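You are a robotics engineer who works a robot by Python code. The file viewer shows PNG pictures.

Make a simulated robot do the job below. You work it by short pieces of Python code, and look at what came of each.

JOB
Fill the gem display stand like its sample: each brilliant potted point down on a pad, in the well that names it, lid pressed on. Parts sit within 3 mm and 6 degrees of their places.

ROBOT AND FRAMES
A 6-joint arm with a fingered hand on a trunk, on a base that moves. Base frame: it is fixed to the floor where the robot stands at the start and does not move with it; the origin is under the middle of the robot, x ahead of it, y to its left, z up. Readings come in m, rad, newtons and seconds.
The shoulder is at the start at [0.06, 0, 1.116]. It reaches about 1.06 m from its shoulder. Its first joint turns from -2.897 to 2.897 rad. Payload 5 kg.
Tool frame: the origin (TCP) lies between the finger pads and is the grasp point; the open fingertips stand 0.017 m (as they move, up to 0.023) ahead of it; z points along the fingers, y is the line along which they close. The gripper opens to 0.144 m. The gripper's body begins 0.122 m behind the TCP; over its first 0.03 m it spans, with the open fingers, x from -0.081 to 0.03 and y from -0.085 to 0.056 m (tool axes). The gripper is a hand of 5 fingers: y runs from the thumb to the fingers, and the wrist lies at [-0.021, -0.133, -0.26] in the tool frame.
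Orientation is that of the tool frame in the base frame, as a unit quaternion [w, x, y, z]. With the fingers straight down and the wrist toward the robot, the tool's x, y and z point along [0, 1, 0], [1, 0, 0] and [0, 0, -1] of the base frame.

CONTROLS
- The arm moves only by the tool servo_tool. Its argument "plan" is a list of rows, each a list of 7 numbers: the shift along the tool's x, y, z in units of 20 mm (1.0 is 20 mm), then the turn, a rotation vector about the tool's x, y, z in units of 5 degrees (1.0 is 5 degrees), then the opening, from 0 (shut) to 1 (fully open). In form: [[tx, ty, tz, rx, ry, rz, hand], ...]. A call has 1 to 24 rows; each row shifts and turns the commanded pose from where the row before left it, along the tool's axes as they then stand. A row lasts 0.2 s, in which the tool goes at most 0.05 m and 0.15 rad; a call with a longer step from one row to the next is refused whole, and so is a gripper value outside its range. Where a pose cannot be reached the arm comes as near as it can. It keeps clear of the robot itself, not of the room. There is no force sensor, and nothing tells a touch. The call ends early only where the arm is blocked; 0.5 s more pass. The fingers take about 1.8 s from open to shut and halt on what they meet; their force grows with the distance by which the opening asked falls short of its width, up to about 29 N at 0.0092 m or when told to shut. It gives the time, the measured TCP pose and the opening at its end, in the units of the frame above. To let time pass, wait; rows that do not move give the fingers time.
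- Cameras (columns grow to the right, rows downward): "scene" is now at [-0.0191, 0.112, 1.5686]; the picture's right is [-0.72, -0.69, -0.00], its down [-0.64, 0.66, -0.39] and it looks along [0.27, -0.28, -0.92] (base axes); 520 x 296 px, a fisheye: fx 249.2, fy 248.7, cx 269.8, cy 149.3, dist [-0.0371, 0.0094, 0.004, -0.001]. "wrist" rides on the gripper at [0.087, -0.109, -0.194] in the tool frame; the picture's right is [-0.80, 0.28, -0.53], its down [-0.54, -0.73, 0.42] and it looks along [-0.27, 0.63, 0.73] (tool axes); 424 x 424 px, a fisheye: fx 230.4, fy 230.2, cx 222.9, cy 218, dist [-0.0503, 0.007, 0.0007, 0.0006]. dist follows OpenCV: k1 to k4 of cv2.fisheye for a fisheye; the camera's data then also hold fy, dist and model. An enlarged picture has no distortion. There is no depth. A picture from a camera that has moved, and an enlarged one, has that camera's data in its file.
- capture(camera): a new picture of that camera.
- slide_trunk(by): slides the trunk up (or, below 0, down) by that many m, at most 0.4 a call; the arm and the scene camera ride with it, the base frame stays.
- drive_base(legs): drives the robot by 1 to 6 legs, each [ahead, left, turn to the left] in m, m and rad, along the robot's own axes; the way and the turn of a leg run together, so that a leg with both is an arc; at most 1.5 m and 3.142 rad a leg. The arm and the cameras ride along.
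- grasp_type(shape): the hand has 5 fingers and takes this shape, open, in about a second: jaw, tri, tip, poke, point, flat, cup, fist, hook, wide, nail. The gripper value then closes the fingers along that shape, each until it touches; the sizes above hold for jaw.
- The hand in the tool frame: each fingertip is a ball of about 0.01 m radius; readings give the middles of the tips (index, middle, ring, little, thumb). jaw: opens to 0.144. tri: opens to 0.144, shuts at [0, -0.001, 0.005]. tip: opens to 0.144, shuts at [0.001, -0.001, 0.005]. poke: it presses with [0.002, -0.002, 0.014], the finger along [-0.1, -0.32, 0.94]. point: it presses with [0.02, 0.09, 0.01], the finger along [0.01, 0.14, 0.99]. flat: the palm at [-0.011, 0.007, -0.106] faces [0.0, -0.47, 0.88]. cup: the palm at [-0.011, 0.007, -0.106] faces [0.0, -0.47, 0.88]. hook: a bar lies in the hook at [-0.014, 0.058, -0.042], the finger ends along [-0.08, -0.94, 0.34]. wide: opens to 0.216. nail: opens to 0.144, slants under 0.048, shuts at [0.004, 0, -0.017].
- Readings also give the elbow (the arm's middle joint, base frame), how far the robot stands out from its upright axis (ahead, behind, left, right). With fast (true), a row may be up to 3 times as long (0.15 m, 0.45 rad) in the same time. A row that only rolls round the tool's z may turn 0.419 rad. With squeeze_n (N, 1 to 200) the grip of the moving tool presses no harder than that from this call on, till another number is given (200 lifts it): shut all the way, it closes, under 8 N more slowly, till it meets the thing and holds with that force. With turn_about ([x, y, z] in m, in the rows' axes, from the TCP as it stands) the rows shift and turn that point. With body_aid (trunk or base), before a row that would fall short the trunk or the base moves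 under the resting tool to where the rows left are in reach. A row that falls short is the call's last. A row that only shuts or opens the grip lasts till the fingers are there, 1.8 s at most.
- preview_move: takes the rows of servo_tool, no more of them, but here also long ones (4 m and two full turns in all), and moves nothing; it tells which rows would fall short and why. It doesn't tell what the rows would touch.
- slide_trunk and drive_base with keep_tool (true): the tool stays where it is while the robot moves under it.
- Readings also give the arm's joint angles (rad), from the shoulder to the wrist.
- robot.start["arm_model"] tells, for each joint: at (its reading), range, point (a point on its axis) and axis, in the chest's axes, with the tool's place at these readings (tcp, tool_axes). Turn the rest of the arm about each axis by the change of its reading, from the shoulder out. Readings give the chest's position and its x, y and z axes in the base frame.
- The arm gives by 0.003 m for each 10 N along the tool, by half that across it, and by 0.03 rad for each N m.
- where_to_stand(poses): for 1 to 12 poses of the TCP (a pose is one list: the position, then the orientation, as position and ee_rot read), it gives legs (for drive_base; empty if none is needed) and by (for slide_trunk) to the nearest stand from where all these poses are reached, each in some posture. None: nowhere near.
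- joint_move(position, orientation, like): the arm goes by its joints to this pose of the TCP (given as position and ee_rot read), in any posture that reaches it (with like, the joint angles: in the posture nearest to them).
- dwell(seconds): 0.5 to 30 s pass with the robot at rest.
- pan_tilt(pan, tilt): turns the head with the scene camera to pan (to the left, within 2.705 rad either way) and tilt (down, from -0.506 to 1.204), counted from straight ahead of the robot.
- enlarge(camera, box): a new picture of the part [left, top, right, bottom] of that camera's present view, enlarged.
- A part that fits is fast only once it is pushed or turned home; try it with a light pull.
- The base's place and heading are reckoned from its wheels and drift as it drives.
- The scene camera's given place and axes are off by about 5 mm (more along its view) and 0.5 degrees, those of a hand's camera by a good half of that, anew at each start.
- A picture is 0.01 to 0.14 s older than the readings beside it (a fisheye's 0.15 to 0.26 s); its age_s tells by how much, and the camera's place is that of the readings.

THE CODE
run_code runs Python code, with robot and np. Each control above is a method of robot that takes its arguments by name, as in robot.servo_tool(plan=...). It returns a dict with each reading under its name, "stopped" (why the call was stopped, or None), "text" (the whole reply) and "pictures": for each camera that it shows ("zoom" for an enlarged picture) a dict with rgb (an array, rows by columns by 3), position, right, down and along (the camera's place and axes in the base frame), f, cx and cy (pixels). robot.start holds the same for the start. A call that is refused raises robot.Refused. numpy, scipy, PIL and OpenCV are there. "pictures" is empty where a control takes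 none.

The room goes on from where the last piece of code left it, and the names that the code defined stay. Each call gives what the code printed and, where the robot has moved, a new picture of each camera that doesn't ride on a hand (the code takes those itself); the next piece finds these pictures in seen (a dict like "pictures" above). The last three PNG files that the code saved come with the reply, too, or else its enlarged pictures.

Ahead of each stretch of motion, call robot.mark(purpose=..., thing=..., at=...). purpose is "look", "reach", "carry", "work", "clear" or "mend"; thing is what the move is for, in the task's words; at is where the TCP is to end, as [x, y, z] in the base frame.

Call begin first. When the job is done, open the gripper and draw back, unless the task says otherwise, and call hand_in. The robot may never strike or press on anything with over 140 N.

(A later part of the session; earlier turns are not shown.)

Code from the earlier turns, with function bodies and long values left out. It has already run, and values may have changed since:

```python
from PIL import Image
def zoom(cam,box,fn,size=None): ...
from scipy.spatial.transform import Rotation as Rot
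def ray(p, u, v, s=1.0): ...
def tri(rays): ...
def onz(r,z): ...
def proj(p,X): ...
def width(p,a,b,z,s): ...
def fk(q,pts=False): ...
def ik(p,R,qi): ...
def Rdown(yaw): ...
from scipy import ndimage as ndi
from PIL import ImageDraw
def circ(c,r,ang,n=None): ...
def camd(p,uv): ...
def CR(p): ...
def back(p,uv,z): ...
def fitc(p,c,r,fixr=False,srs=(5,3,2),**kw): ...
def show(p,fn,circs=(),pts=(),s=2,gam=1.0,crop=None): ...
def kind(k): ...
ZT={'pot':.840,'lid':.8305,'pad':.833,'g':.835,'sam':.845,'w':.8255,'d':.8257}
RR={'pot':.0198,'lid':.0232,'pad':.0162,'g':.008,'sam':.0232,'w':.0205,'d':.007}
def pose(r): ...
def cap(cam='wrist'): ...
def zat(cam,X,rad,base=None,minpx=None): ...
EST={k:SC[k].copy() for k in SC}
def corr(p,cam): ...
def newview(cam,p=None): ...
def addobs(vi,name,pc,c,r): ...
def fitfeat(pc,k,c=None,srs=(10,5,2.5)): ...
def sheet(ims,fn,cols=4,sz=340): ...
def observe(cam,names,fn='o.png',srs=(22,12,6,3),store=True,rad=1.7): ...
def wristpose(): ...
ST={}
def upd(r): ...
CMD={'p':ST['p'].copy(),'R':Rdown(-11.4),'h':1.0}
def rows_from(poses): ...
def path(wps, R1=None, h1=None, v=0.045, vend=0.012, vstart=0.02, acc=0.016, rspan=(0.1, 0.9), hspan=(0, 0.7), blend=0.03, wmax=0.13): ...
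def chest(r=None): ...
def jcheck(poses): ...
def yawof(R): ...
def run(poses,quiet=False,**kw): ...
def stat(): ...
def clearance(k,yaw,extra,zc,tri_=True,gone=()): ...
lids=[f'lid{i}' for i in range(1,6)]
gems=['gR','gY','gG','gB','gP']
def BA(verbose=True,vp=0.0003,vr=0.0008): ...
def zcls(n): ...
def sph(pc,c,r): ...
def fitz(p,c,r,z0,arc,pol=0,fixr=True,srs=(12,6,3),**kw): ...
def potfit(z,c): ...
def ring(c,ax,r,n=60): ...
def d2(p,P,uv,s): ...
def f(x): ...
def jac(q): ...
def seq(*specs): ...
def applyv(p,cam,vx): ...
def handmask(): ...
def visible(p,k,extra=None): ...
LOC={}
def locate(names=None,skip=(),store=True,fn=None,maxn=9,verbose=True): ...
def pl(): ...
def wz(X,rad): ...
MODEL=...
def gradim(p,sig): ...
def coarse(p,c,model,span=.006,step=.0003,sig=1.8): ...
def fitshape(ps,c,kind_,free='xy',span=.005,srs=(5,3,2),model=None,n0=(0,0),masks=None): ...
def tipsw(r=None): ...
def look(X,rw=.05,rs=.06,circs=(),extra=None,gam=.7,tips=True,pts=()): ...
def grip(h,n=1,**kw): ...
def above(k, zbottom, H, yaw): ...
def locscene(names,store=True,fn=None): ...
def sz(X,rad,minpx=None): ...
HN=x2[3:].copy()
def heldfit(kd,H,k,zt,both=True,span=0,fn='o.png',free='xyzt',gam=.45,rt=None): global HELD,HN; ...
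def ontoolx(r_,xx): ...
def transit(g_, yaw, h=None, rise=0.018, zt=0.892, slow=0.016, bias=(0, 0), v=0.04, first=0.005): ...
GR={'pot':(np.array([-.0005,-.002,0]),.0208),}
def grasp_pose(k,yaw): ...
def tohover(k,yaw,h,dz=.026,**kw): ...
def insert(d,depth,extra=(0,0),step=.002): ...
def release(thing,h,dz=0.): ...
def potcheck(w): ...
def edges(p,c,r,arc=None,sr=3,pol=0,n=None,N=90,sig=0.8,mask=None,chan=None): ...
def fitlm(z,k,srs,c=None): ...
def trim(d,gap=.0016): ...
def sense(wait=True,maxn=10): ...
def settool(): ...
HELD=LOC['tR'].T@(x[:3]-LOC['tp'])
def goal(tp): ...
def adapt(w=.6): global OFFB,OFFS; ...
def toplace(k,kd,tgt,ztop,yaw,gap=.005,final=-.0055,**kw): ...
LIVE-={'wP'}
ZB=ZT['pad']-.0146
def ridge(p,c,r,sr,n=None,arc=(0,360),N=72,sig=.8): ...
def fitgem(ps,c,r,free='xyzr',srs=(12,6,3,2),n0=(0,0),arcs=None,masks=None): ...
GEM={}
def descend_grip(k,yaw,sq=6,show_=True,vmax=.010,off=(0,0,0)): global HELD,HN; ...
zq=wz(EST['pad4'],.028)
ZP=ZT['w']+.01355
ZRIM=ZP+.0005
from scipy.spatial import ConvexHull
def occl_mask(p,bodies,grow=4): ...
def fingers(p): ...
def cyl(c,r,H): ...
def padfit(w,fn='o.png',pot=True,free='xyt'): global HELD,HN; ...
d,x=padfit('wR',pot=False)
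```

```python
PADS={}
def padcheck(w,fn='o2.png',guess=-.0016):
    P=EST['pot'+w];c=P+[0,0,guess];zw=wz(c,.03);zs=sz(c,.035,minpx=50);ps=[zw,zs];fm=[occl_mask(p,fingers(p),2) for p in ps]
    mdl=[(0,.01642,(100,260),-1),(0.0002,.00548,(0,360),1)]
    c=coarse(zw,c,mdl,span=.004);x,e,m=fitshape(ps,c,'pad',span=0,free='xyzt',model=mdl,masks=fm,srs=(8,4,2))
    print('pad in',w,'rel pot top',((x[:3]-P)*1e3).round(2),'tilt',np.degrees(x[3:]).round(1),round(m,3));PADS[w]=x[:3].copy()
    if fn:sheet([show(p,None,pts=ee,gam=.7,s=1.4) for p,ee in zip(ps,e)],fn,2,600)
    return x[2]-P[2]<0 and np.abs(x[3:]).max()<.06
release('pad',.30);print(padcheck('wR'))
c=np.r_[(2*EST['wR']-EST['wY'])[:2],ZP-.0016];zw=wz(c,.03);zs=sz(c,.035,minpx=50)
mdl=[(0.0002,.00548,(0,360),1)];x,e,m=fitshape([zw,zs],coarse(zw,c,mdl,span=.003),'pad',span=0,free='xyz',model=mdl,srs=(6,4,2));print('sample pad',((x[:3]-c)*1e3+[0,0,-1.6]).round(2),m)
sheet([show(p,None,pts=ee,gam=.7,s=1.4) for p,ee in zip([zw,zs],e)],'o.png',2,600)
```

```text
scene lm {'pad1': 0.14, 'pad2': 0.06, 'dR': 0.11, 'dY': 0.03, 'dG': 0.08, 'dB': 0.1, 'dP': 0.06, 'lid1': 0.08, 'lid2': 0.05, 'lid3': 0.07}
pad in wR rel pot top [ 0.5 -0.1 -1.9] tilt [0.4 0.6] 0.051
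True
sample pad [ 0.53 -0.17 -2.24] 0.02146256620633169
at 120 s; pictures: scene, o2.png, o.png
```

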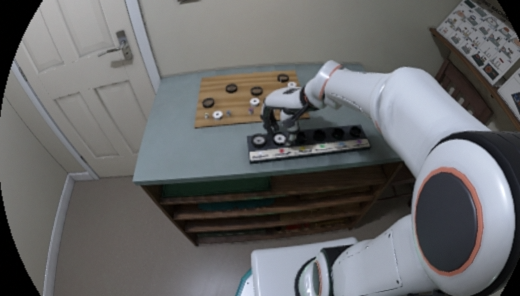

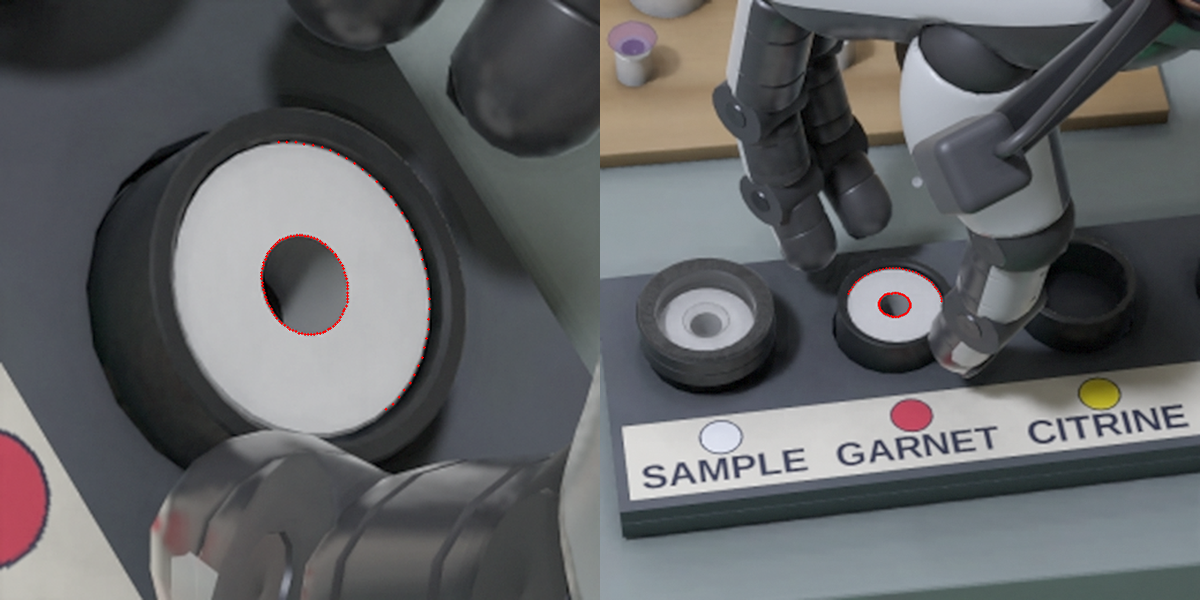

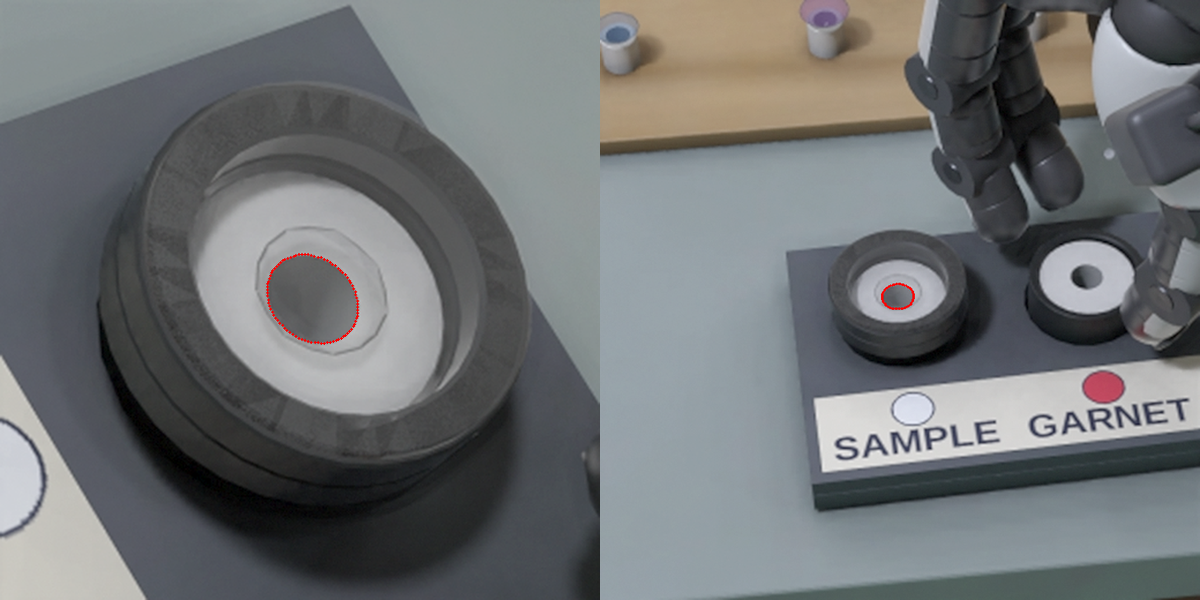

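```python
SP=x[:3].copy()
c=np.r_[SP[:2],ZT['w']+.0195];zw=wz(c,.034);zs=sz(c,.035,minpx=50)
for hh in(.018,.020):
    y,e,m=fitshape([zw,zs],np.r_[SP[:2],ZT['w']+hh],'lid',span=0,free='xyz',model=MODEL['lid'][:1]+[(0,.0234,(95,265),0)],srs=(10,6,3,2));print('sample lid',((y[:3]-np.r_[SP[:2],ZT['w']])*1e3).round(2),round(m,3))
zl,rr,e2,m=fitz(zw,SP,.0234,ZT['w']+.019,(100,260));print('lid top with axis fixed',(zl-ZT['w'])*1e3,m)
xg,E,m=fitgem([zw,zs],SP+[0,0,.002],.008,srs=(10,6,3,2));print('sample gem',((xg[:3]-SP)*1e3).round(2),xg[5]*2e3,m)
sheet([show(p,None,pts=list(ee)+[eg],gam=.7,s=1.4) for p,ee,eg in zip([zw,zs],e,E)],'o2.png',2,600)
def tohover(k,yaw,h,dz=.022,off=(0,0,0),**kw):
    tg=grasp_pose(k,yaw)+off;robot.mark(purpose='reach',thing={'pot':'pot','pad':'pad','lid':'lid'}.get(kind(k),'brilliant'),at=tg.tolist())
    pp=transit(goal(tg)+[0,0,dz],yaw,h,**kw);jcheck(pp);print(len(pp),'rows');run(pp);LIVE.discard(k);locate();adapt()
    z=wz(EST[k],.034);x,e,m=fitshape(z,EST[k],kind(k),span=.002);print(k,'moved',((x[:3]-EST[k])*1e3).round(2),round(m,3),'hand off',((LOC['tp']-tg)*1e3).round(1))
    return look(EST[k],circs=[(x[:3],RR[kind(k)])])
GR['pad']=(np.array([0.0002,0,0]),.0170)
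zz=tohover('pad2',42,.30,rise=.008,zt=.885)
```

```text
sample lid [ 0.85  0.1  18.15] 0.079
sample lid [ 0.85  0.09 18.15] 0.079
lid top with axis fixed 19.190043255156052 0.07957012114759646
sample gem [0.32 0.01 2.26] 15.35184552658301 0.06575422589903246
ik err 0.0 min|J6| 0.67 max step 0.14 end [-0.03  0.41  0.    1.61  0.46  0.95 -1.58]
14 rows
t 123.8 pos [ 0.7974 -0.38    0.849 ] err mm [-0.1  2.3  1.6] rot err deg [-0.09 -0.21 -0.05] w 0.0425 J [-0.03, 0.407, 0.0, 1.62, 0.459, 0.944, -1.574] chest z 0.946
  tips [[0.0129, 0.0319, 0.006], [-0.0114, 0.0317, 0.0062], [-0.0351, -0.0101, -0.0791], [-0.0522, -0.0114, -0.0884], [0.0003, -0.0325, 0.0043]]
lm {'pad3': 0.05, 'pad1': 0.03, 'pad5': 0.06, 'lid4': 0.01, 'lid1': 0.09, 'lid5': 0.06} bad []
true-read mm [ 0.72  0.28 -0.12] true-cmd mm [0.57 2.58 1.53] rot true-cmd [-0.05 -0.3  -0.19] true [ 0.7981 -0.3797  0.8489]
pad2 moved [0.   0.07 0.  ] 0.032 hand off [-0.4 -0.1 22.3]
at 124 s; pictures: scene, o2.png, o.png
```

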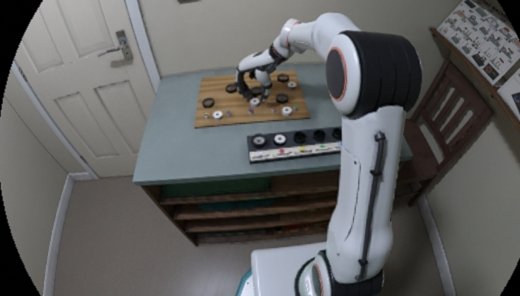

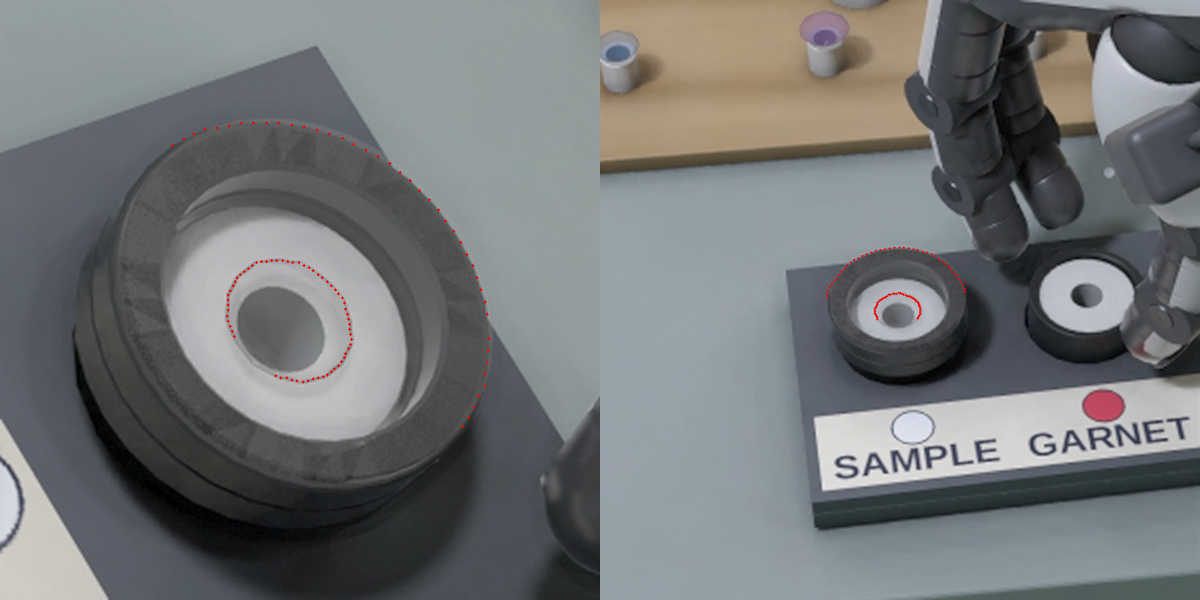

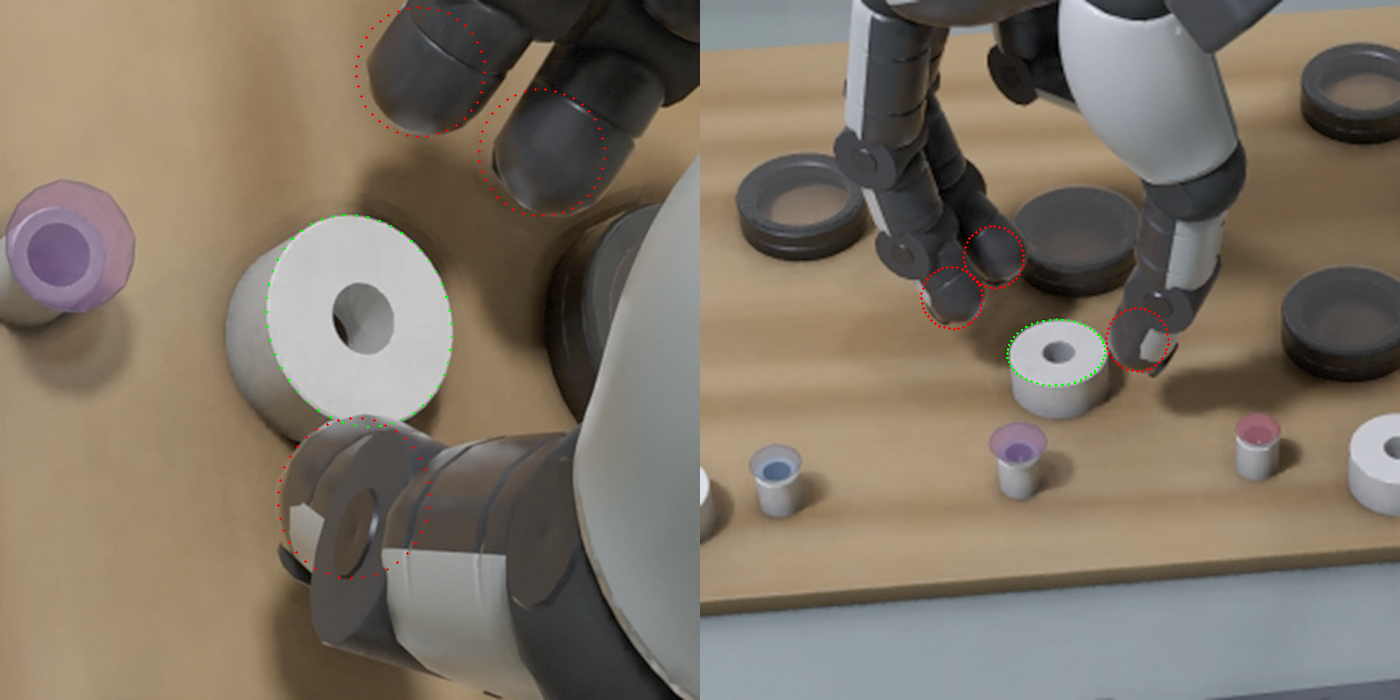

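```python
x,m=descend_grip('pad2',42,vmax=.006,show_=False)
assert m<.2 and 0.015<ST['r']['gripper_width']<.034
HELD[1]=HELD[1]*.5
toplace('pad','pad','potwY',ZRIM,22,rise=.02,zt=.892,gap=.004,final=-.0035)
d,x=padfit('wY')
```

```text
t 126.7 pos [ 0.7981 -0.3786  0.8263] err mm [0.1 3.6 1.3] rot err deg [-0.09 -0.21 -0.05] w 0.0243 J [-0.031, 0.431, 0.0, 1.644, 0.504, 0.901, -1.606] chest z 0.9459
  tips [[0.0127, 0.0213, 0.0059], [-0.0119, 0.0222, 0.0061], [-0.0358, -0.0099, -0.0864], [-0.0514, -0.0105, -0.0946], [0.0002, -0.0232, 0.0038]]
lm {'pad3': 0.02, 'pad1': 0.01, 'pad5': 0.03, 'lid1': 0.04, 'lid5': 0.12} bad []
true-read mm [-0.39 -0.78 -0.24] true-cmd mm [-0.26  2.86  1.05] rot true-cmd [-0.02 -0.33 -0.18] true [ 0.7977 -0.3794  0.8261]
pad2 shift [ 1.35 -0.35  0.  ] 0.057 in tool [-1.71  1.2   1.93] free fit [-0.42 -0.04  0.58] [0.8 0.7] 0.029
ik err 0.0 min|J6| 0.8 max step 0.13 end [ 0.25 -0.15  0.    2.29  0.57  0.8  -1.58]
17 rows
t 131.3 pos [ 0.5906 -0.4688  0.8535] err mm [0.3 2.7 1.7] rot err deg [-0.13 -0.19  0.02] w 0.024 J [0.234, -0.157, 0.0, 2.295, 0.564, 0.791, -1.559] chest z 0.9455
  tips [[0.0132, 0.0208, 0.005], [-0.0119, 0.0222, 0.0061], [-0.0363, -0.0061, -0.0927], [-0.0521, -0.0076, -0.1004], [0.0011, -0.0235, 0.0043]]
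scene lm {'pad1': 0.17, 'dR': 0.1, 'dY': 0.03, 'dG': 0.06, 'dB': 0.12, 'dP': 0.08, 'lid1': 0.04, 'lid2': 0.04, 'lid3': 0.06, 'lid4': 0.18}
true-read mm [ 1.23  0.9  -0.21] true-cmd mm [0.53 3.3  0.9 ] rot true-cmd [-0.24 -0.2  -0.07] true [ 0.5908 -0.4682  0.8527]
 pad fixed-z [ 0.27  1.18 18.97] 0.035 | stereo [-0.22  1.34 19.71] 0.055 | size [-0.6   1.44 20.24] 0.036
 pot rel well [ 0.75 -0.12] was [ 0.4 -0.2] 0.074 25
held [-0.98  0.63  1.22] tilt [1.  1.1] | bottom to pot mouth [-0.48  1.59  4.58]
at 132 s; pictures: scene, o.png
```

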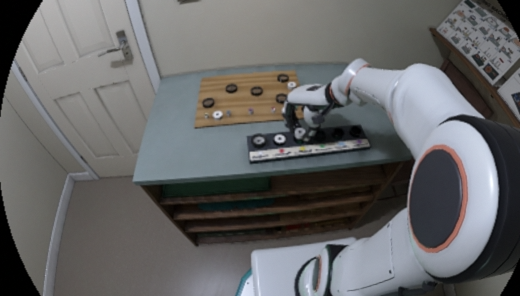

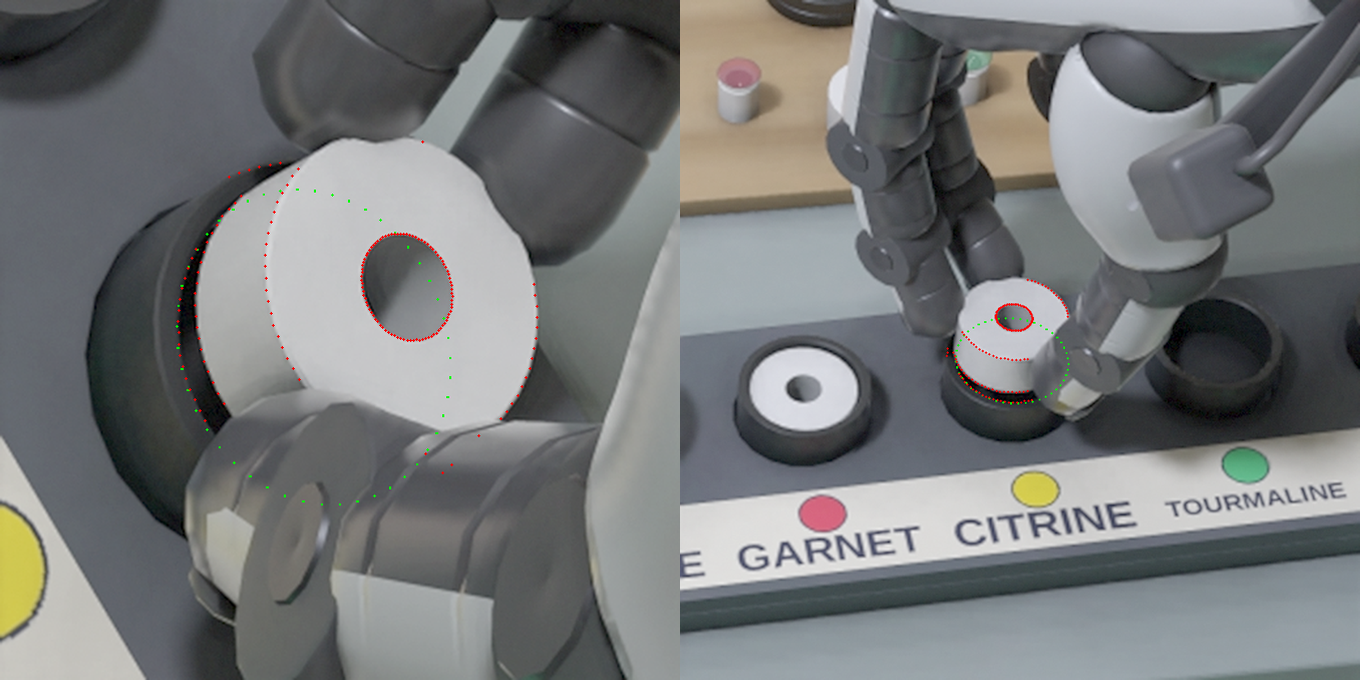

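```python
EST['potwY'][:2]=EST['wY'][:2]+[.00072,-.0001]
trim(d+[-.00032,-.0001,0],gap=.0014);sense();d,x=padfit('wY',fn='o2.png')
if np.hypot(*d[:2])<.0008:
    insert(d*[.6,.6,1],.0032);sense(wait=False);d,x=padfit('wY',pot=False)
```

```text
scene lm {'pad1': 0.15, 'dR': 0.11, 'dY': 0.04, 'dG': 0.05, 'dB': 0.12, 'dP': 0.08, 'lid1': 0.05, 'lid2': 0.04, 'lid3': 0.06, 'lid4': 0.14}
true-read mm [0.93 1.85 0.41] true-cmd mm [-0.08  3.14  1.  ] rot true-cmd [-0.18 -0.17 -0.08] true [ 0.591  -0.4699  0.8496]
 pad fixed-z [-0.22 -0.55 16.59] 0.04 | stereo [-0.3  -0.52 16.7 ] 0.062 | size [-0.58 -0.44 17.13] 0.039
 pot rel well [ 0.71 -0.09] was [ 0.72 -0.1 ] 0.085 23
held [-1.04  0.56  1.  ] tilt [1.1 1.2] | bottom to pot mouth [-0.69 -0.22  1.73]
t 134.2 pos [ 0.5914 -0.47    0.8476] err mm [-0.1  2.9  3.9] rot err deg [-0.19 -0.29  0.02] w 0.0245 J [0.239, -0.145, 0.0, 2.302, 0.59, 0.777, -1.585] chest z 0.9457
  tips [[0.0132, 0.0208, 0.005], [-0.0114, 0.0228, 0.005], [-0.0363, -0.0061, -0.0927], [-0.0521, -0.0076, -0.1004], [0.0011, -0.0235, 0.0043]]
scene lm {'pad1': 0.16, 'dR': 0.12, 'dY': 0.04, 'dG': 0.06, 'dB': 0.12, 'dP': 0.08, 'lid1': 0.06, 'lid2': 0.04, 'lid3': 0.05, 'lid4': 0.16}
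true-read mm [ 1.02  0.09 -0.84] true-cmd mm [0.9  2.95 3.08] rot true-cmd [-0.17 -0.28 -0.04] true [ 0.5924 -0.4699  0.8468]
 pad fixed-z [ 0.77 -0.58 13.97] 0.03 | stereo [ 0.42 -0.44 14.54] 0.07 | size [ 1.52 -0.8  12.88] 0.023
held [-1.04  0.44  1.18] tilt [ 0.7 -0. ] | bottom to pot mouth [ 0.92 -0.42 -1.31]
at 134 s; pictures: scene, o2.png, o.png
```

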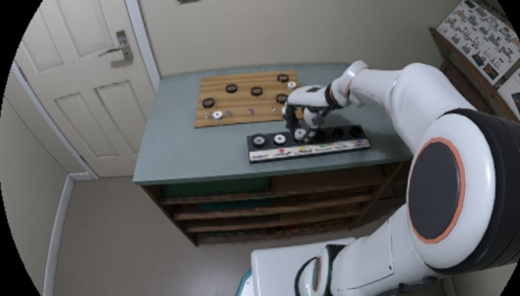

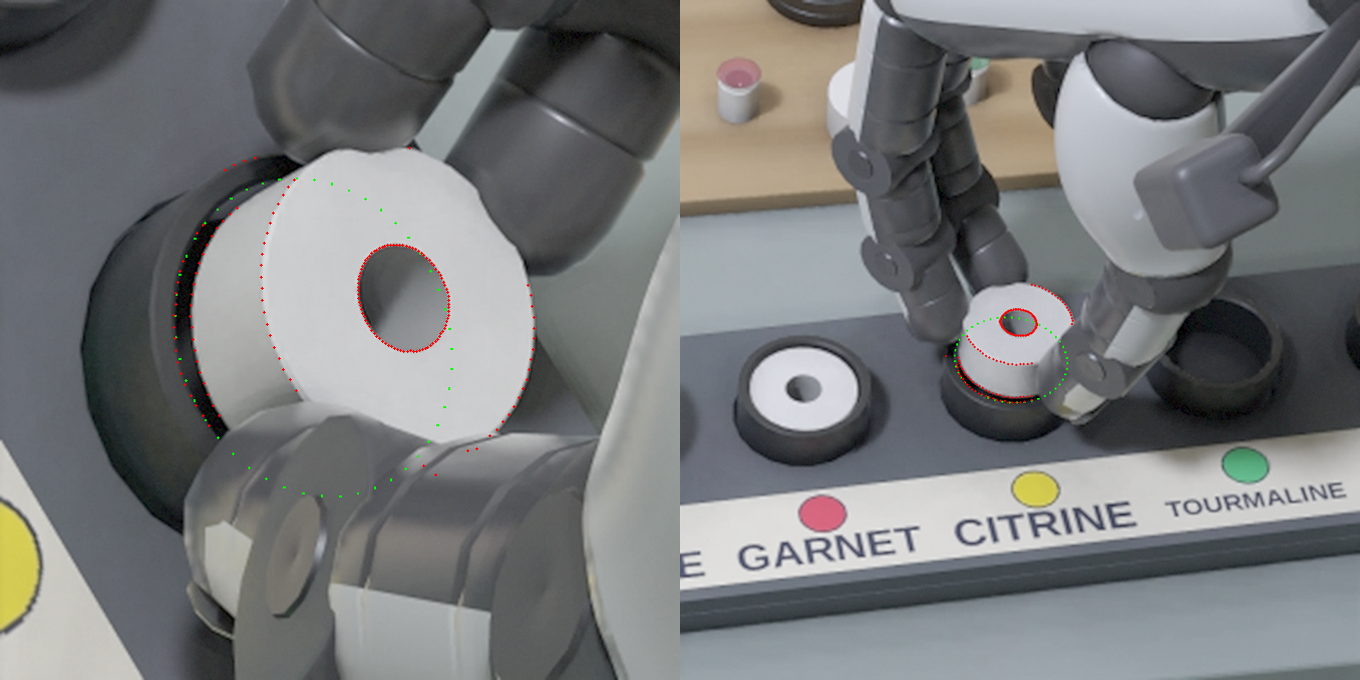

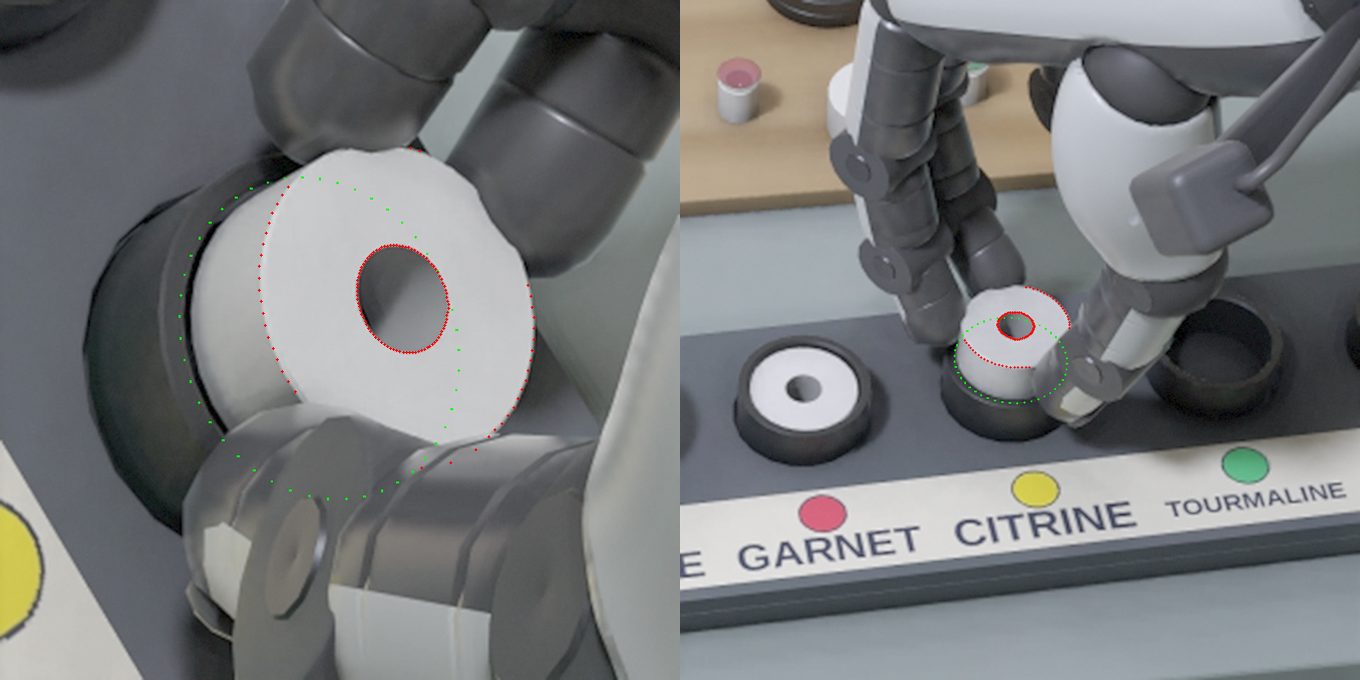

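```python
sense();d,x=padfit('wY',pot=True);stat()
T=tipsw();P=EST['potwY'];print([(round(np.linalg.norm((t-P)[:2])*1e3,1),round((t[2]-ZRIM)*1e3,1)) for t in T[[0,1,4]]])
```

```text
scene lm {'pad1': 0.15, 'dR': 0.11, 'dY': 0.04, 'dG': 0.06, 'dB': 0.11, 'dP': 0.08, 'lid1': 0.06, 'lid2': 0.04, 'lid3': 0.04, 'lid4': 0.16}
true-read mm [ 0.62  0.08 -0.94] true-cmd mm [0.5  2.95 2.98] rot true-cmd [-0.18 -0.38 -0.06] true [ 0.592  -0.4699  0.8467]
 pad fixed-z [ 0.63 -0.64 13.68] 0.031 | stereo [ 0.61 -0.64 13.72] 0.046 | size [ 1.2  -0.81 12.86] 0.029
 pot rel well [ 0.77 -0.44] was [ 0.72 -0.1 ] 0.03 13
held [-1.24  0.69  1.46] tilt [ 0.5 -0.2] | bottom to pot mouth [ 0.87 -0.58 -1.69]
t 134.7 pos [ 0.5914 -0.47    0.8476] err mm [-0.1  2.9  3.9] rot err deg [-0.29 -0.22  0.02] w 0.0245 J [0.239, -0.145, 0.0, 2.302, 0.592, 0.777, -1.587] chest z 0.9456
  tips [[0.0132, 0.0208, 0.005], [-0.0114, 0.0228, 0.005], [-0.0363, -0.0061, -0.0927], [-0.0521, -0.0076, -0.1004], [0.0011, -0.0235, 0.0043]]
[(np.float64(24.6), np.float64(9.4)), (np.float64(25.2), np.float64(9.5)), (np.float64(23.7), np.float64(9.9))]
at 135 s; pictures: scene, o.png
```

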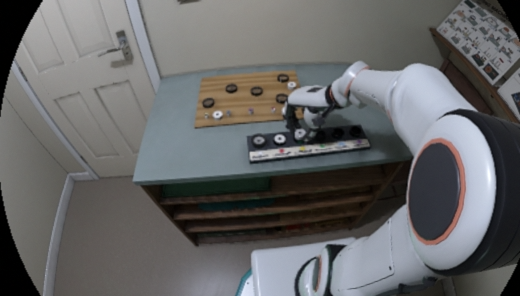

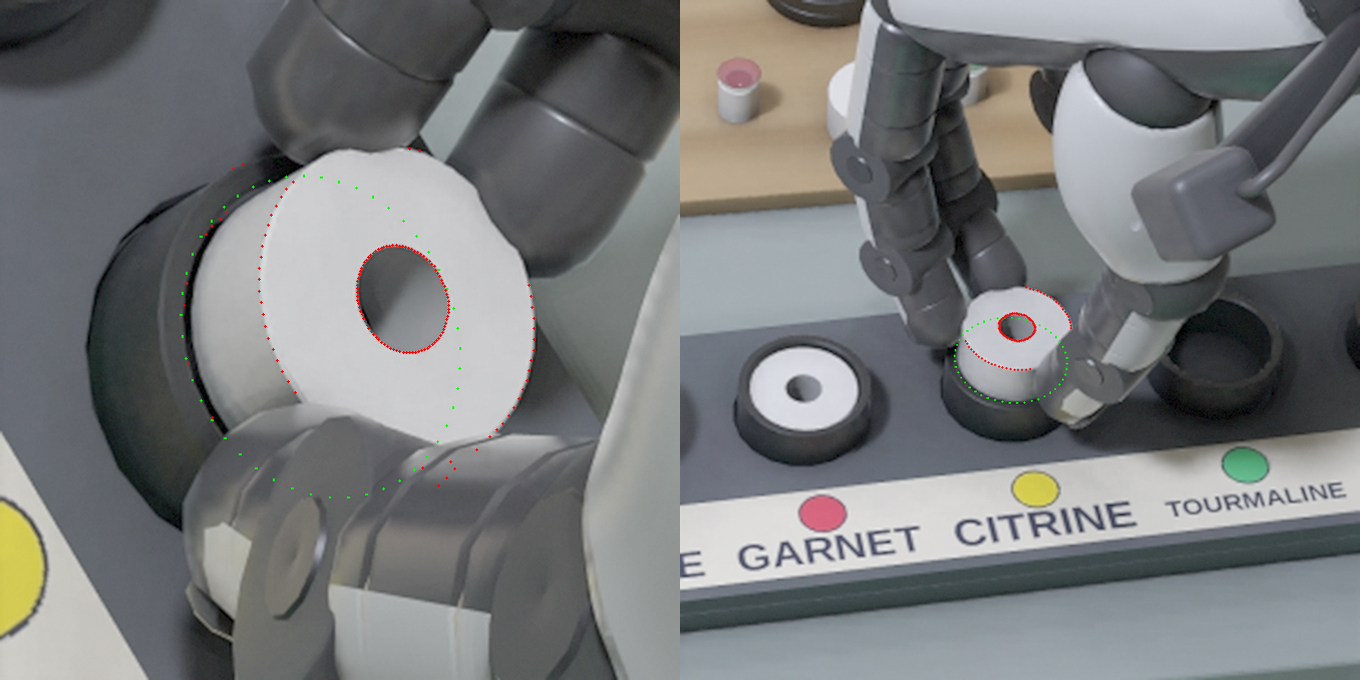

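```python
p0=CMD['p'].copy();R=CMD['R']
run([(p0+np.array(v)*1e-3,R,0.) for v in[(-.6,.35,.4),(-1.1,.6,.2)]]);sense();d,x=padfit('wY',pot=False)
```

```text
t 135.2 pos [ 0.5912 -0.4698  0.8476] err mm [0.8 2.5 3.7] rot err deg [-0.19 -0.29  0.02] w 0.0245 J [0.239, -0.147, 0.0, 2.304, 0.592, 0.775, -1.585] chest z 0.9455
  tips [[0.0132, 0.0208, 0.005], [-0.0114, 0.0228, 0.005], [-0.0363, -0.0061, -0.0927], [-0.0521, -0.0076, -0.1004], [0.0011, -0.0235, 0.0043]]
scene lm {'pad1': 0.15, 'dR': 0.1, 'dY': 0.03, 'dG': 0.05, 'dB': 0.12, 'dP': 0.07, 'lid1': 0.06, 'lid2': 0.05, 'lid3': 0.05, 'lid4': 0.13}
true-read mm [ 0.68  0.12 -0.89] true-cmd mm [1.36 2.68 2.83] rot true-cmd [-0.21 -0.34 -0.07] true [ 0.5918 -0.4696  0.8467]
 pad fixed-z [ 0.6  -0.39 13.46] 0.028 | stereo [ 0.65 -0.41 13.37] 0.042 | size [ 1.13 -0.55 12.69] 0.024
held [-1.4   0.86  1.77] tilt [ 0.3 -0.3] | bottom to pot mouth [ 0.89 -0.38 -1.94]
at 136 s; pictures: scene, o.png
```

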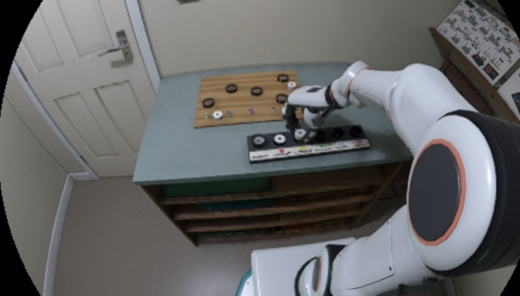

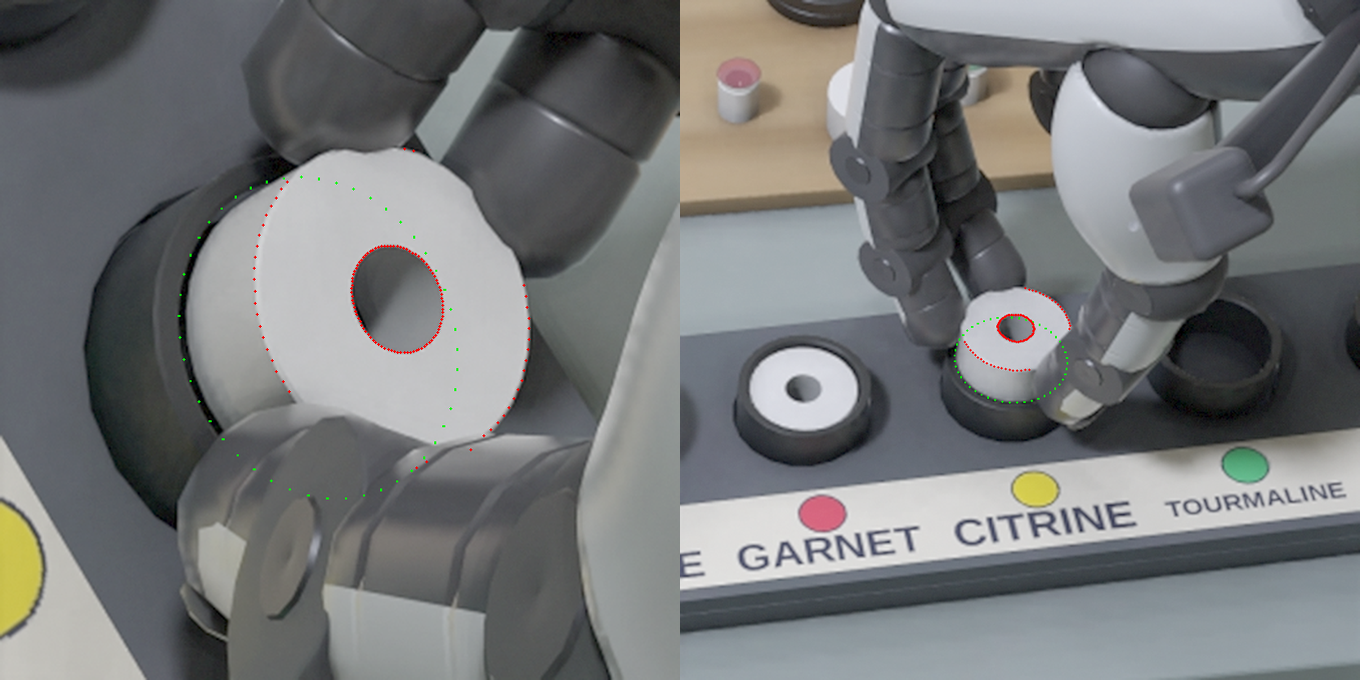

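```python
release('pad',.30,dz=-.0012);ok=padcheck('wY');print(ok)
```

```text
scene lm {'pad1': 0.16, 'dR': 0.11, 'dY': 0.03, 'dG': 0.05, 'dB': 0.12, 'dP': 0.08, 'lid1': 0.06, 'lid2': 0.04, 'lid3': 0.05, 'lid4': 0.15}
pad in wY rel pot top [ 0.04 -0.41 -1.8 ] tilt [0.5 0.5] 0.047
True
at 137 s; pictures: scene, o2.png
```

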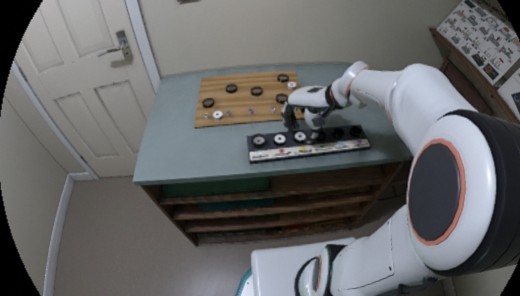

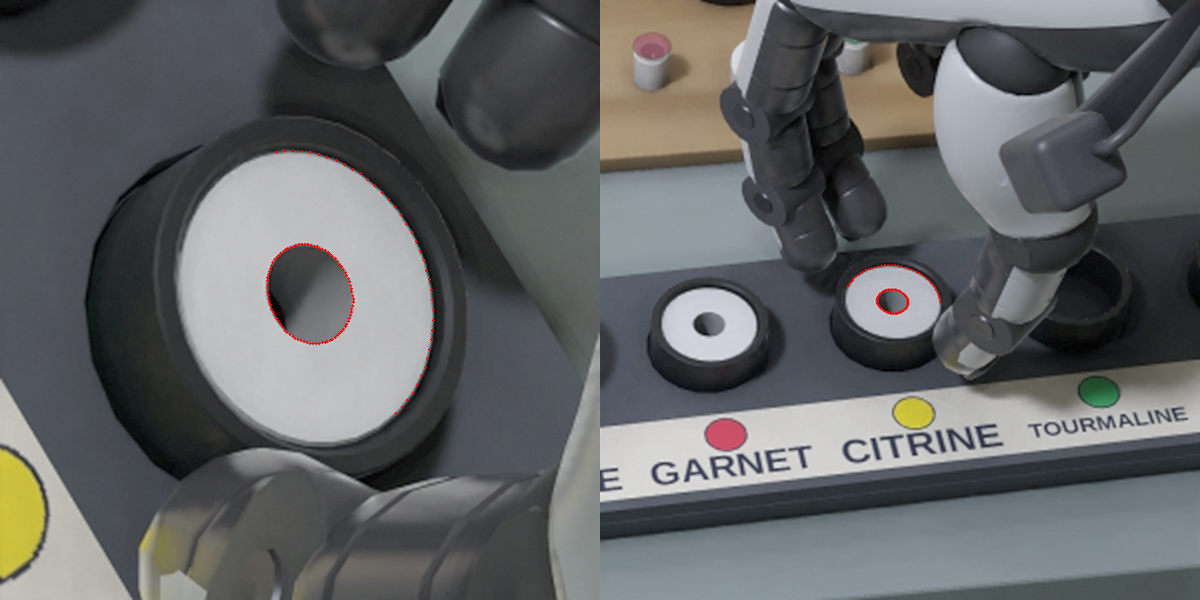

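```python
GR['pad']=(np.array([0.0,.0003,0]),.0186)
def clear2(k,yaw,yf,yt,ztcp,others,tri_=True,off=(0,0,0)):
    R=Rdown(yaw);c=np.r_[EST[k][:2],ztcp]+off;best=(9,None)
    tips=[((sx,yf,.0056),(0,.016,-.025)) for sx in((.0127,-.0127) if tri_ else (0,))]+[((0,-yt,.0042),(0,-.03,-.028)),((0,-yt-.004,.005),(0,-.004,-.004))]
    for t,b in tips:
        for s in np.linspace(0,1,6):
            T=c+R@(np.array(t)+s*np.array(b))
            for j in others:
                rj=GEM[j][5] if j in GEM else RR[kind(j)];zt=EST[j][2]+(.002 if j in GEM else .0005)
                dd=np.hypot(max(np.hypot(*(T-EST[j])[:2])-rj,0),max(0,T[2]-zt))-.0105
                if dd<best[0]:best=(dd,j)
    return round(best[0]*1e3,1),best[1]
for k in('pad1','pad3','pad5'):
    oth=[j for j in gems+lids+['pad1','pad3','pad5'] if j!=k]
    print(k,[(y,*clear2(k,y,.0305,.0315,ZB+.0186,oth)) for y in(-22,-16,-10,-5,0,5,10,15,20,65,70)])
zz=tohover('pad3',-6,.29,rise=.008,zt=.885)
```

```text
pad1 [(-22, np.float64(11.2), 'gB'), (-16, np.float64(14.5), 'gB'), (-10, np.float64(15.6), 'lid1'), (-5, np.float64(15.1), 'lid1'), (0, np.float64(12.4), 'gY'), (5, np.float64(9.6), 'gY'), (10, np.float64(6.7), 'gY'), (15, np.float64(3.8), 'gY'), (20, np.float64(1.0), 'gY'), (65, np.float64(-8.9), 'gY'), (70, np.float64(-7.7), 'gB')]
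pad3 [(-22, np.float64(3.1), 'gG'), (-16, np.float64(4.2), 'lid4'), (-10, np.float64(5.7), 'lid4'), (-5, np.float64(6.8), 'lid4'), (0, np.float64(5.3), 'lid4'), (5, np.float64(4.1), 'lid4'), (10, np.float64(3.4), 'lid4'), (15, np.float64(3.2), 'lid4'), (20, np.float64(1.8), 'gR'), (65, np.float64(-1.8), 'gR'), (70, np.float64(-4.4), 'gR')]
pad5 [(-22, np.float64(-2.4), 'lid5'), (-16, np.float64(-3.6), 'lid5'), (-10, np.float64(-4.1), 'lid5'), (-5, np.float64(-3.9), 'lid5'), (0, np.float64(-3.2), 'lid5'), (5, np.float64(-2.5), 'lid5'), (10, np.float64(-1.3), 'lid5'), (15, np.float64(-0.8), 'lid5'), (20, np.float64(-2.1), 'lid5'), (65, np.float64(3.6), 'lid5'), (70, np.float64(6.0), 'lid5')]
ik err 0.0 min|J6| 0.43 max step 0.28 end [ 0.02  0.09  0.    2.04  0.08  0.43 -0.37]
13 rows
t 140.5 pos [ 0.7211 -0.474   0.8501] err mm [0.7 2.4 1.1] rot err deg [-0.09 -0.08  0.16] w 0.0416 J [0.01, 0.086, 0.0, 2.042, 0.065, 0.431, -0.356] chest z 0.9456
  tips [[0.0123, 0.0315, 0.0063], [-0.0123, 0.0312, 0.0062], [-0.0345, -0.0098, -0.0793], [-0.0523, -0.012, -0.088], [0.0, -0.0322, 0.0037]]
lm {'pad1': 0.03, 'lid3': 0.06, 'dY': 0.02, 'dR': 0.04, 'lid1': 0.1} bad ['lid2']
true-read mm [ 0.89 -0.44 -0.46] true-cmd mm [1.62 2.   0.66] rot true-cmd [-0.15 -0.15  0.01] true [ 0.722  -0.4744  0.8496]
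pad3 moved [-0.06 -0.19  0.  ] 0.037 hand off [ 0.9 -0.9 21.5]
at 140 s; pictures: scene, o.png
```

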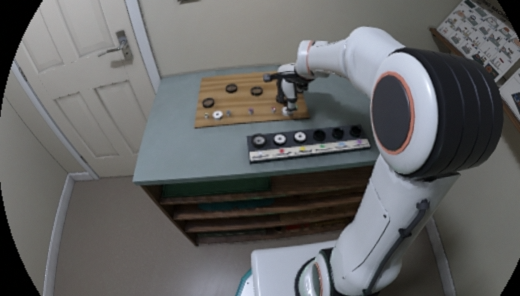

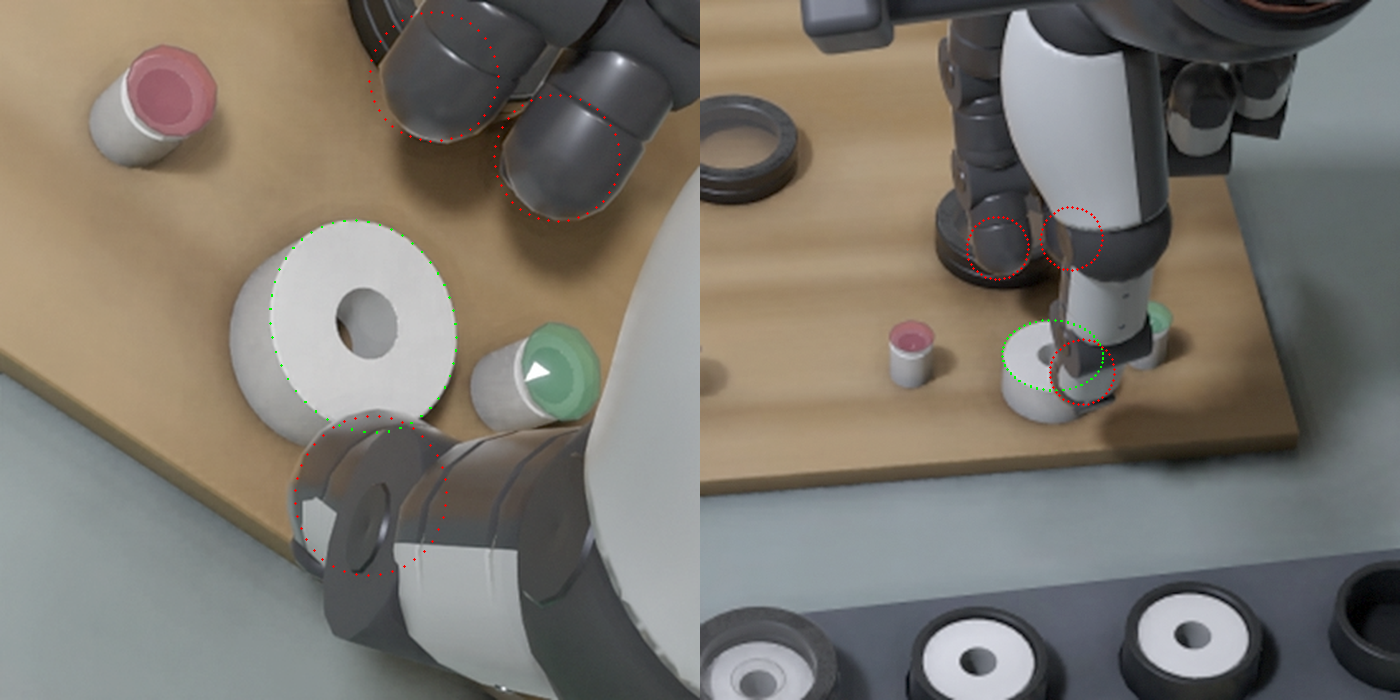

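```python
def measurepots(ws):
    for w in ws:
        P=EST['pot'+w];zs=sz(P,.035,minpx=50);x,e,m=fitshape([zs],P,'pot',span=0,free='xy',model=MODEL['pot'][:2],srs=(6,4,2));n=sum(len(q) for q in e[0])
        print(w,'scene',((x[:2]-EST[w][:2])*1e3).round(2),'was',((P[:2]-EST[w][:2])*1e3).round(2),round(m,3),n)
        if m<.09 and n>110: EST['pot'+w]=np.r_[(x[:2]*.6+P[:2]*.4),ZP]
SLM=['pad1','dR','dY','dG','dB','dP','lid1','lid2','lid3']
locscene([s for s in SLM if s in LIVE],store=False);measurepots(['wG','wB','wP'])
x,m=descend_grip('pad3',-6,vmax=.005,show_=False)
assert m<.2 and 0.015<ST['r']['gripper_width']<.034
HELD[1]=HELD[1]*.5
toplace('pad','pad','potwG',ZRIM,22,rise=.022,zt=.885,gap=.004,final=-.0035)
d,x=padfit('wG')
```

```text
scene lm {'pad1': 0.14, 'dR': 0.08, 'dY': 0.01, 'dG': 0.0, 'dB': 0.21, 'dP': 0.15, 'lid1': 0.08, 'lid2': 0.04, 'lid3': 0.05}
wG scene [0.02 0.77] was [-0.3  0.7] 0.071 127
wB scene [0.54 0.09] was [0.45 0.  ] 0.064 122
wP scene [0.1  0.18] was [-0.05  0.1 ] 0.073 121
t 143.4 pos [ 0.7195 -0.4731  0.828 ] err mm [0.  2.4 0.5] rot err deg [-0.09 -0.08  0.16] w 0.0245 J [0.009, 0.112, 0.0, 2.07, 0.106, 0.37, -0.367] chest z 0.9455
  tips [[0.0118, 0.0232, 0.0063], [-0.0129, 0.0218, 0.0061], [-0.0354, -0.0098, -0.0861], [-0.0512, -0.0103, -0.0938], [0.0012, -0.0239, 0.005]]
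lm {'pad1': 0.01, 'lid3': 0.04, 'dR': 0.03, 'lid1': 0.01} bad ['lid2']
true-read mm [ 1.18 -0.1   0.47] true-cmd mm [1.22 2.31 0.98] rot true-cmd [-0.09 -0.16  0.01] true [ 0.7207 -0.4732  0.8285]
pad3 shift [0.77 0.04 0.  ] 0.052 in tool [-0.15  1.47  4.33] free fit [ 0.04 -0.04 -0.09] [0.4 0.8] 0.026
ik err 0.0 min|J6| 0.38 max step 0.32 end [ 0.41 -0.09  0.    2.23  0.55  0.92 -1.75]
15 rows
t 146.8 pos [ 0.5798 -0.5332  0.8546] err mm [-0.   2.1  0.1] rot err deg [0.06 0.1  0.02] w 0.0241 J [0.405, -0.093, 0.0, 2.225, 0.543, 0.92, -1.738] chest z 0.9456
  tips [[0.0118, 0.0232, 0.0063], [-0.0129, 0.0218, 0.0061], [-0.0365, -0.0072, -0.0926], [-0.0536, -0.0083, -0.0998], [0.0003, -0.0244, 0.0038]]
scene lm {'pad1': 0.15, 'dR': 0.11, 'dY': 0.04, 'dG': 0.06, 'dB': 0.11, 'dP': 0.07, 'lid1': 0.08, 'lid2': 0.05, 'lid3': 0.07}
true-read mm [0.34 0.52 0.27] true-cmd mm [0.31 2.61 0.57] rot true-cmd [-0.04 -0.   -0.13] true [ 0.5801 -0.5327  0.8551]
 pad fixed-z [-0.5  -0.05 18.94] 0.039 | stereo [-0.74  0.03 19.29] 0.065 | size [-1.03  0.1  19.74] 0.042
 pot rel well [-0.02  0.76] was [-0.11  0.74] 0.082 30
held [-0.04  0.61  3.93] tilt [0.4 1.8] | bottom to pot mouth [-1.31  0.13  4.25]
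at 147 s; pictures: scene, o.png
```

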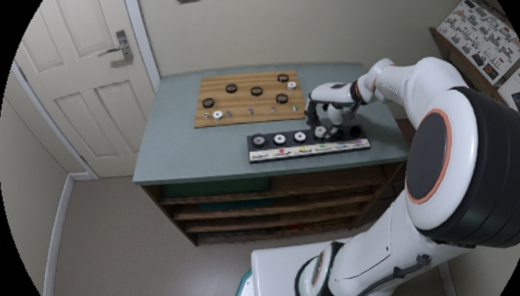

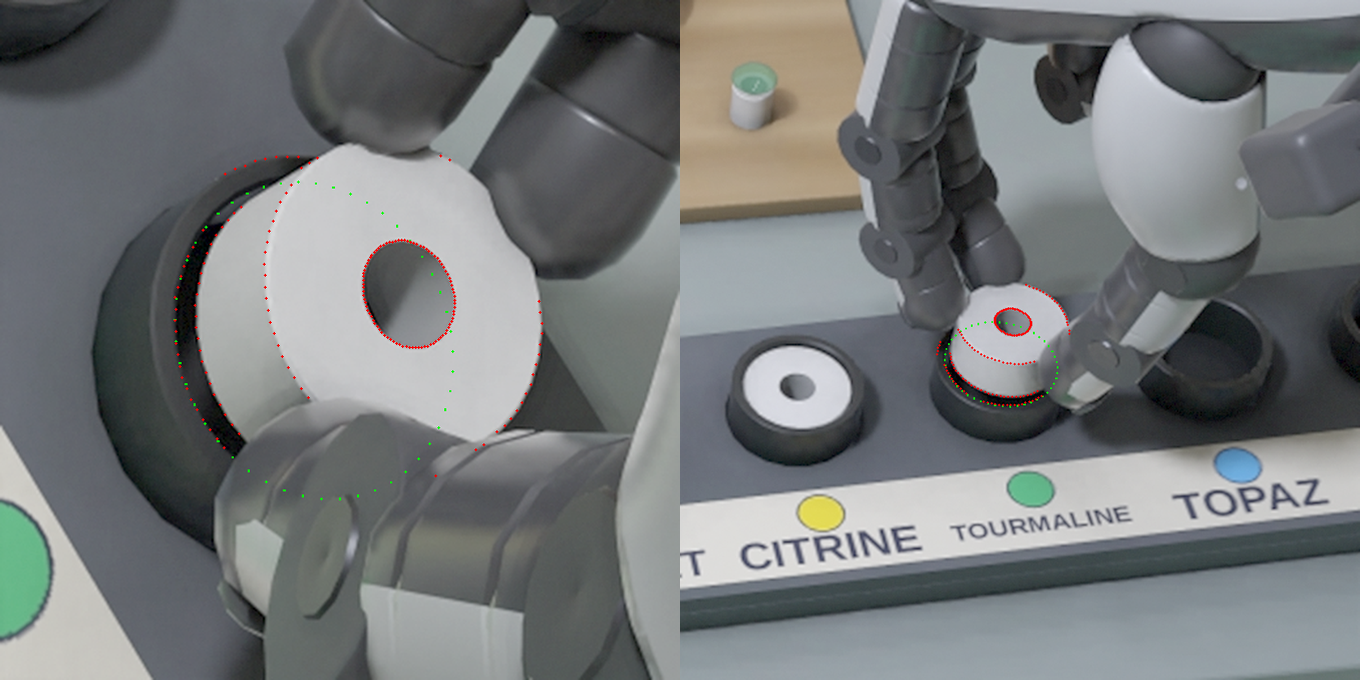

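```python
insert(np.array([-.0008,0.00005,.004]),.0038);sense(wait=False);d,x=padfit('wG',pot=False)
if d[2]<-.002 and np.abs(HN).max()<.06:
    release('pad',.30);print(padcheck('wG'))
```

```text
t 148.5 pos [ 0.5813 -0.5327  0.8487] err mm [0.7 2.6 2. ] rot err deg [0.06 0.1  0.02] w 0.0241 J [0.403, -0.082, 0.0, 2.232, 0.562, 0.902, -1.751] chest z 0.9455
  tips [[0.0118, 0.0232, 0.0063], [-0.0129, 0.0218, 0.0061], [-0.0365, -0.0072, -0.0926], [-0.0536, -0.0083, -0.0998], [0.0003, -0.0244, 0.0038]]
scene lm {'pad1': 0.16, 'dR': 0.11, 'dY': 0.04, 'dG': 0.06, 'dB': 0.11, 'dP': 0.07, 'lid1': 0.08, 'lid2': 0.05, 'lid3': 0.07}
true-read mm [-0.3   0.25  0.36] true-cmd mm [0.37 2.88 2.36] rot true-cmd [-0.05  0.03 -0.14] true [ 0.581  -0.5325  0.8491]
 pad fixed-z [-0.01  0.3  13.34] 0.044 | stereo [ 0.22  0.22 12.97] 0.045 | size [ 0.94  0.02 11.93] 0.029
held [-0.25  0.96  4.55] tilt [0.  0.8] | bottom to pot mouth [ 0.2   0.18 -2.38]
scene lm {'pad1': 0.16, 'dR': 0.11, 'dY': 0.04, 'dG': 0.05, 'dB': 0.12, 'dP': 0.08, 'lid1': 0.06, 'lid2': 0.06, 'lid3': 0.06}
pad in wG rel pot top [-0.67 -0.4  -1.27] tilt [0.8 0.5] 0.055
True
at 150 s; pictures: scene, o.png, o2.png
```

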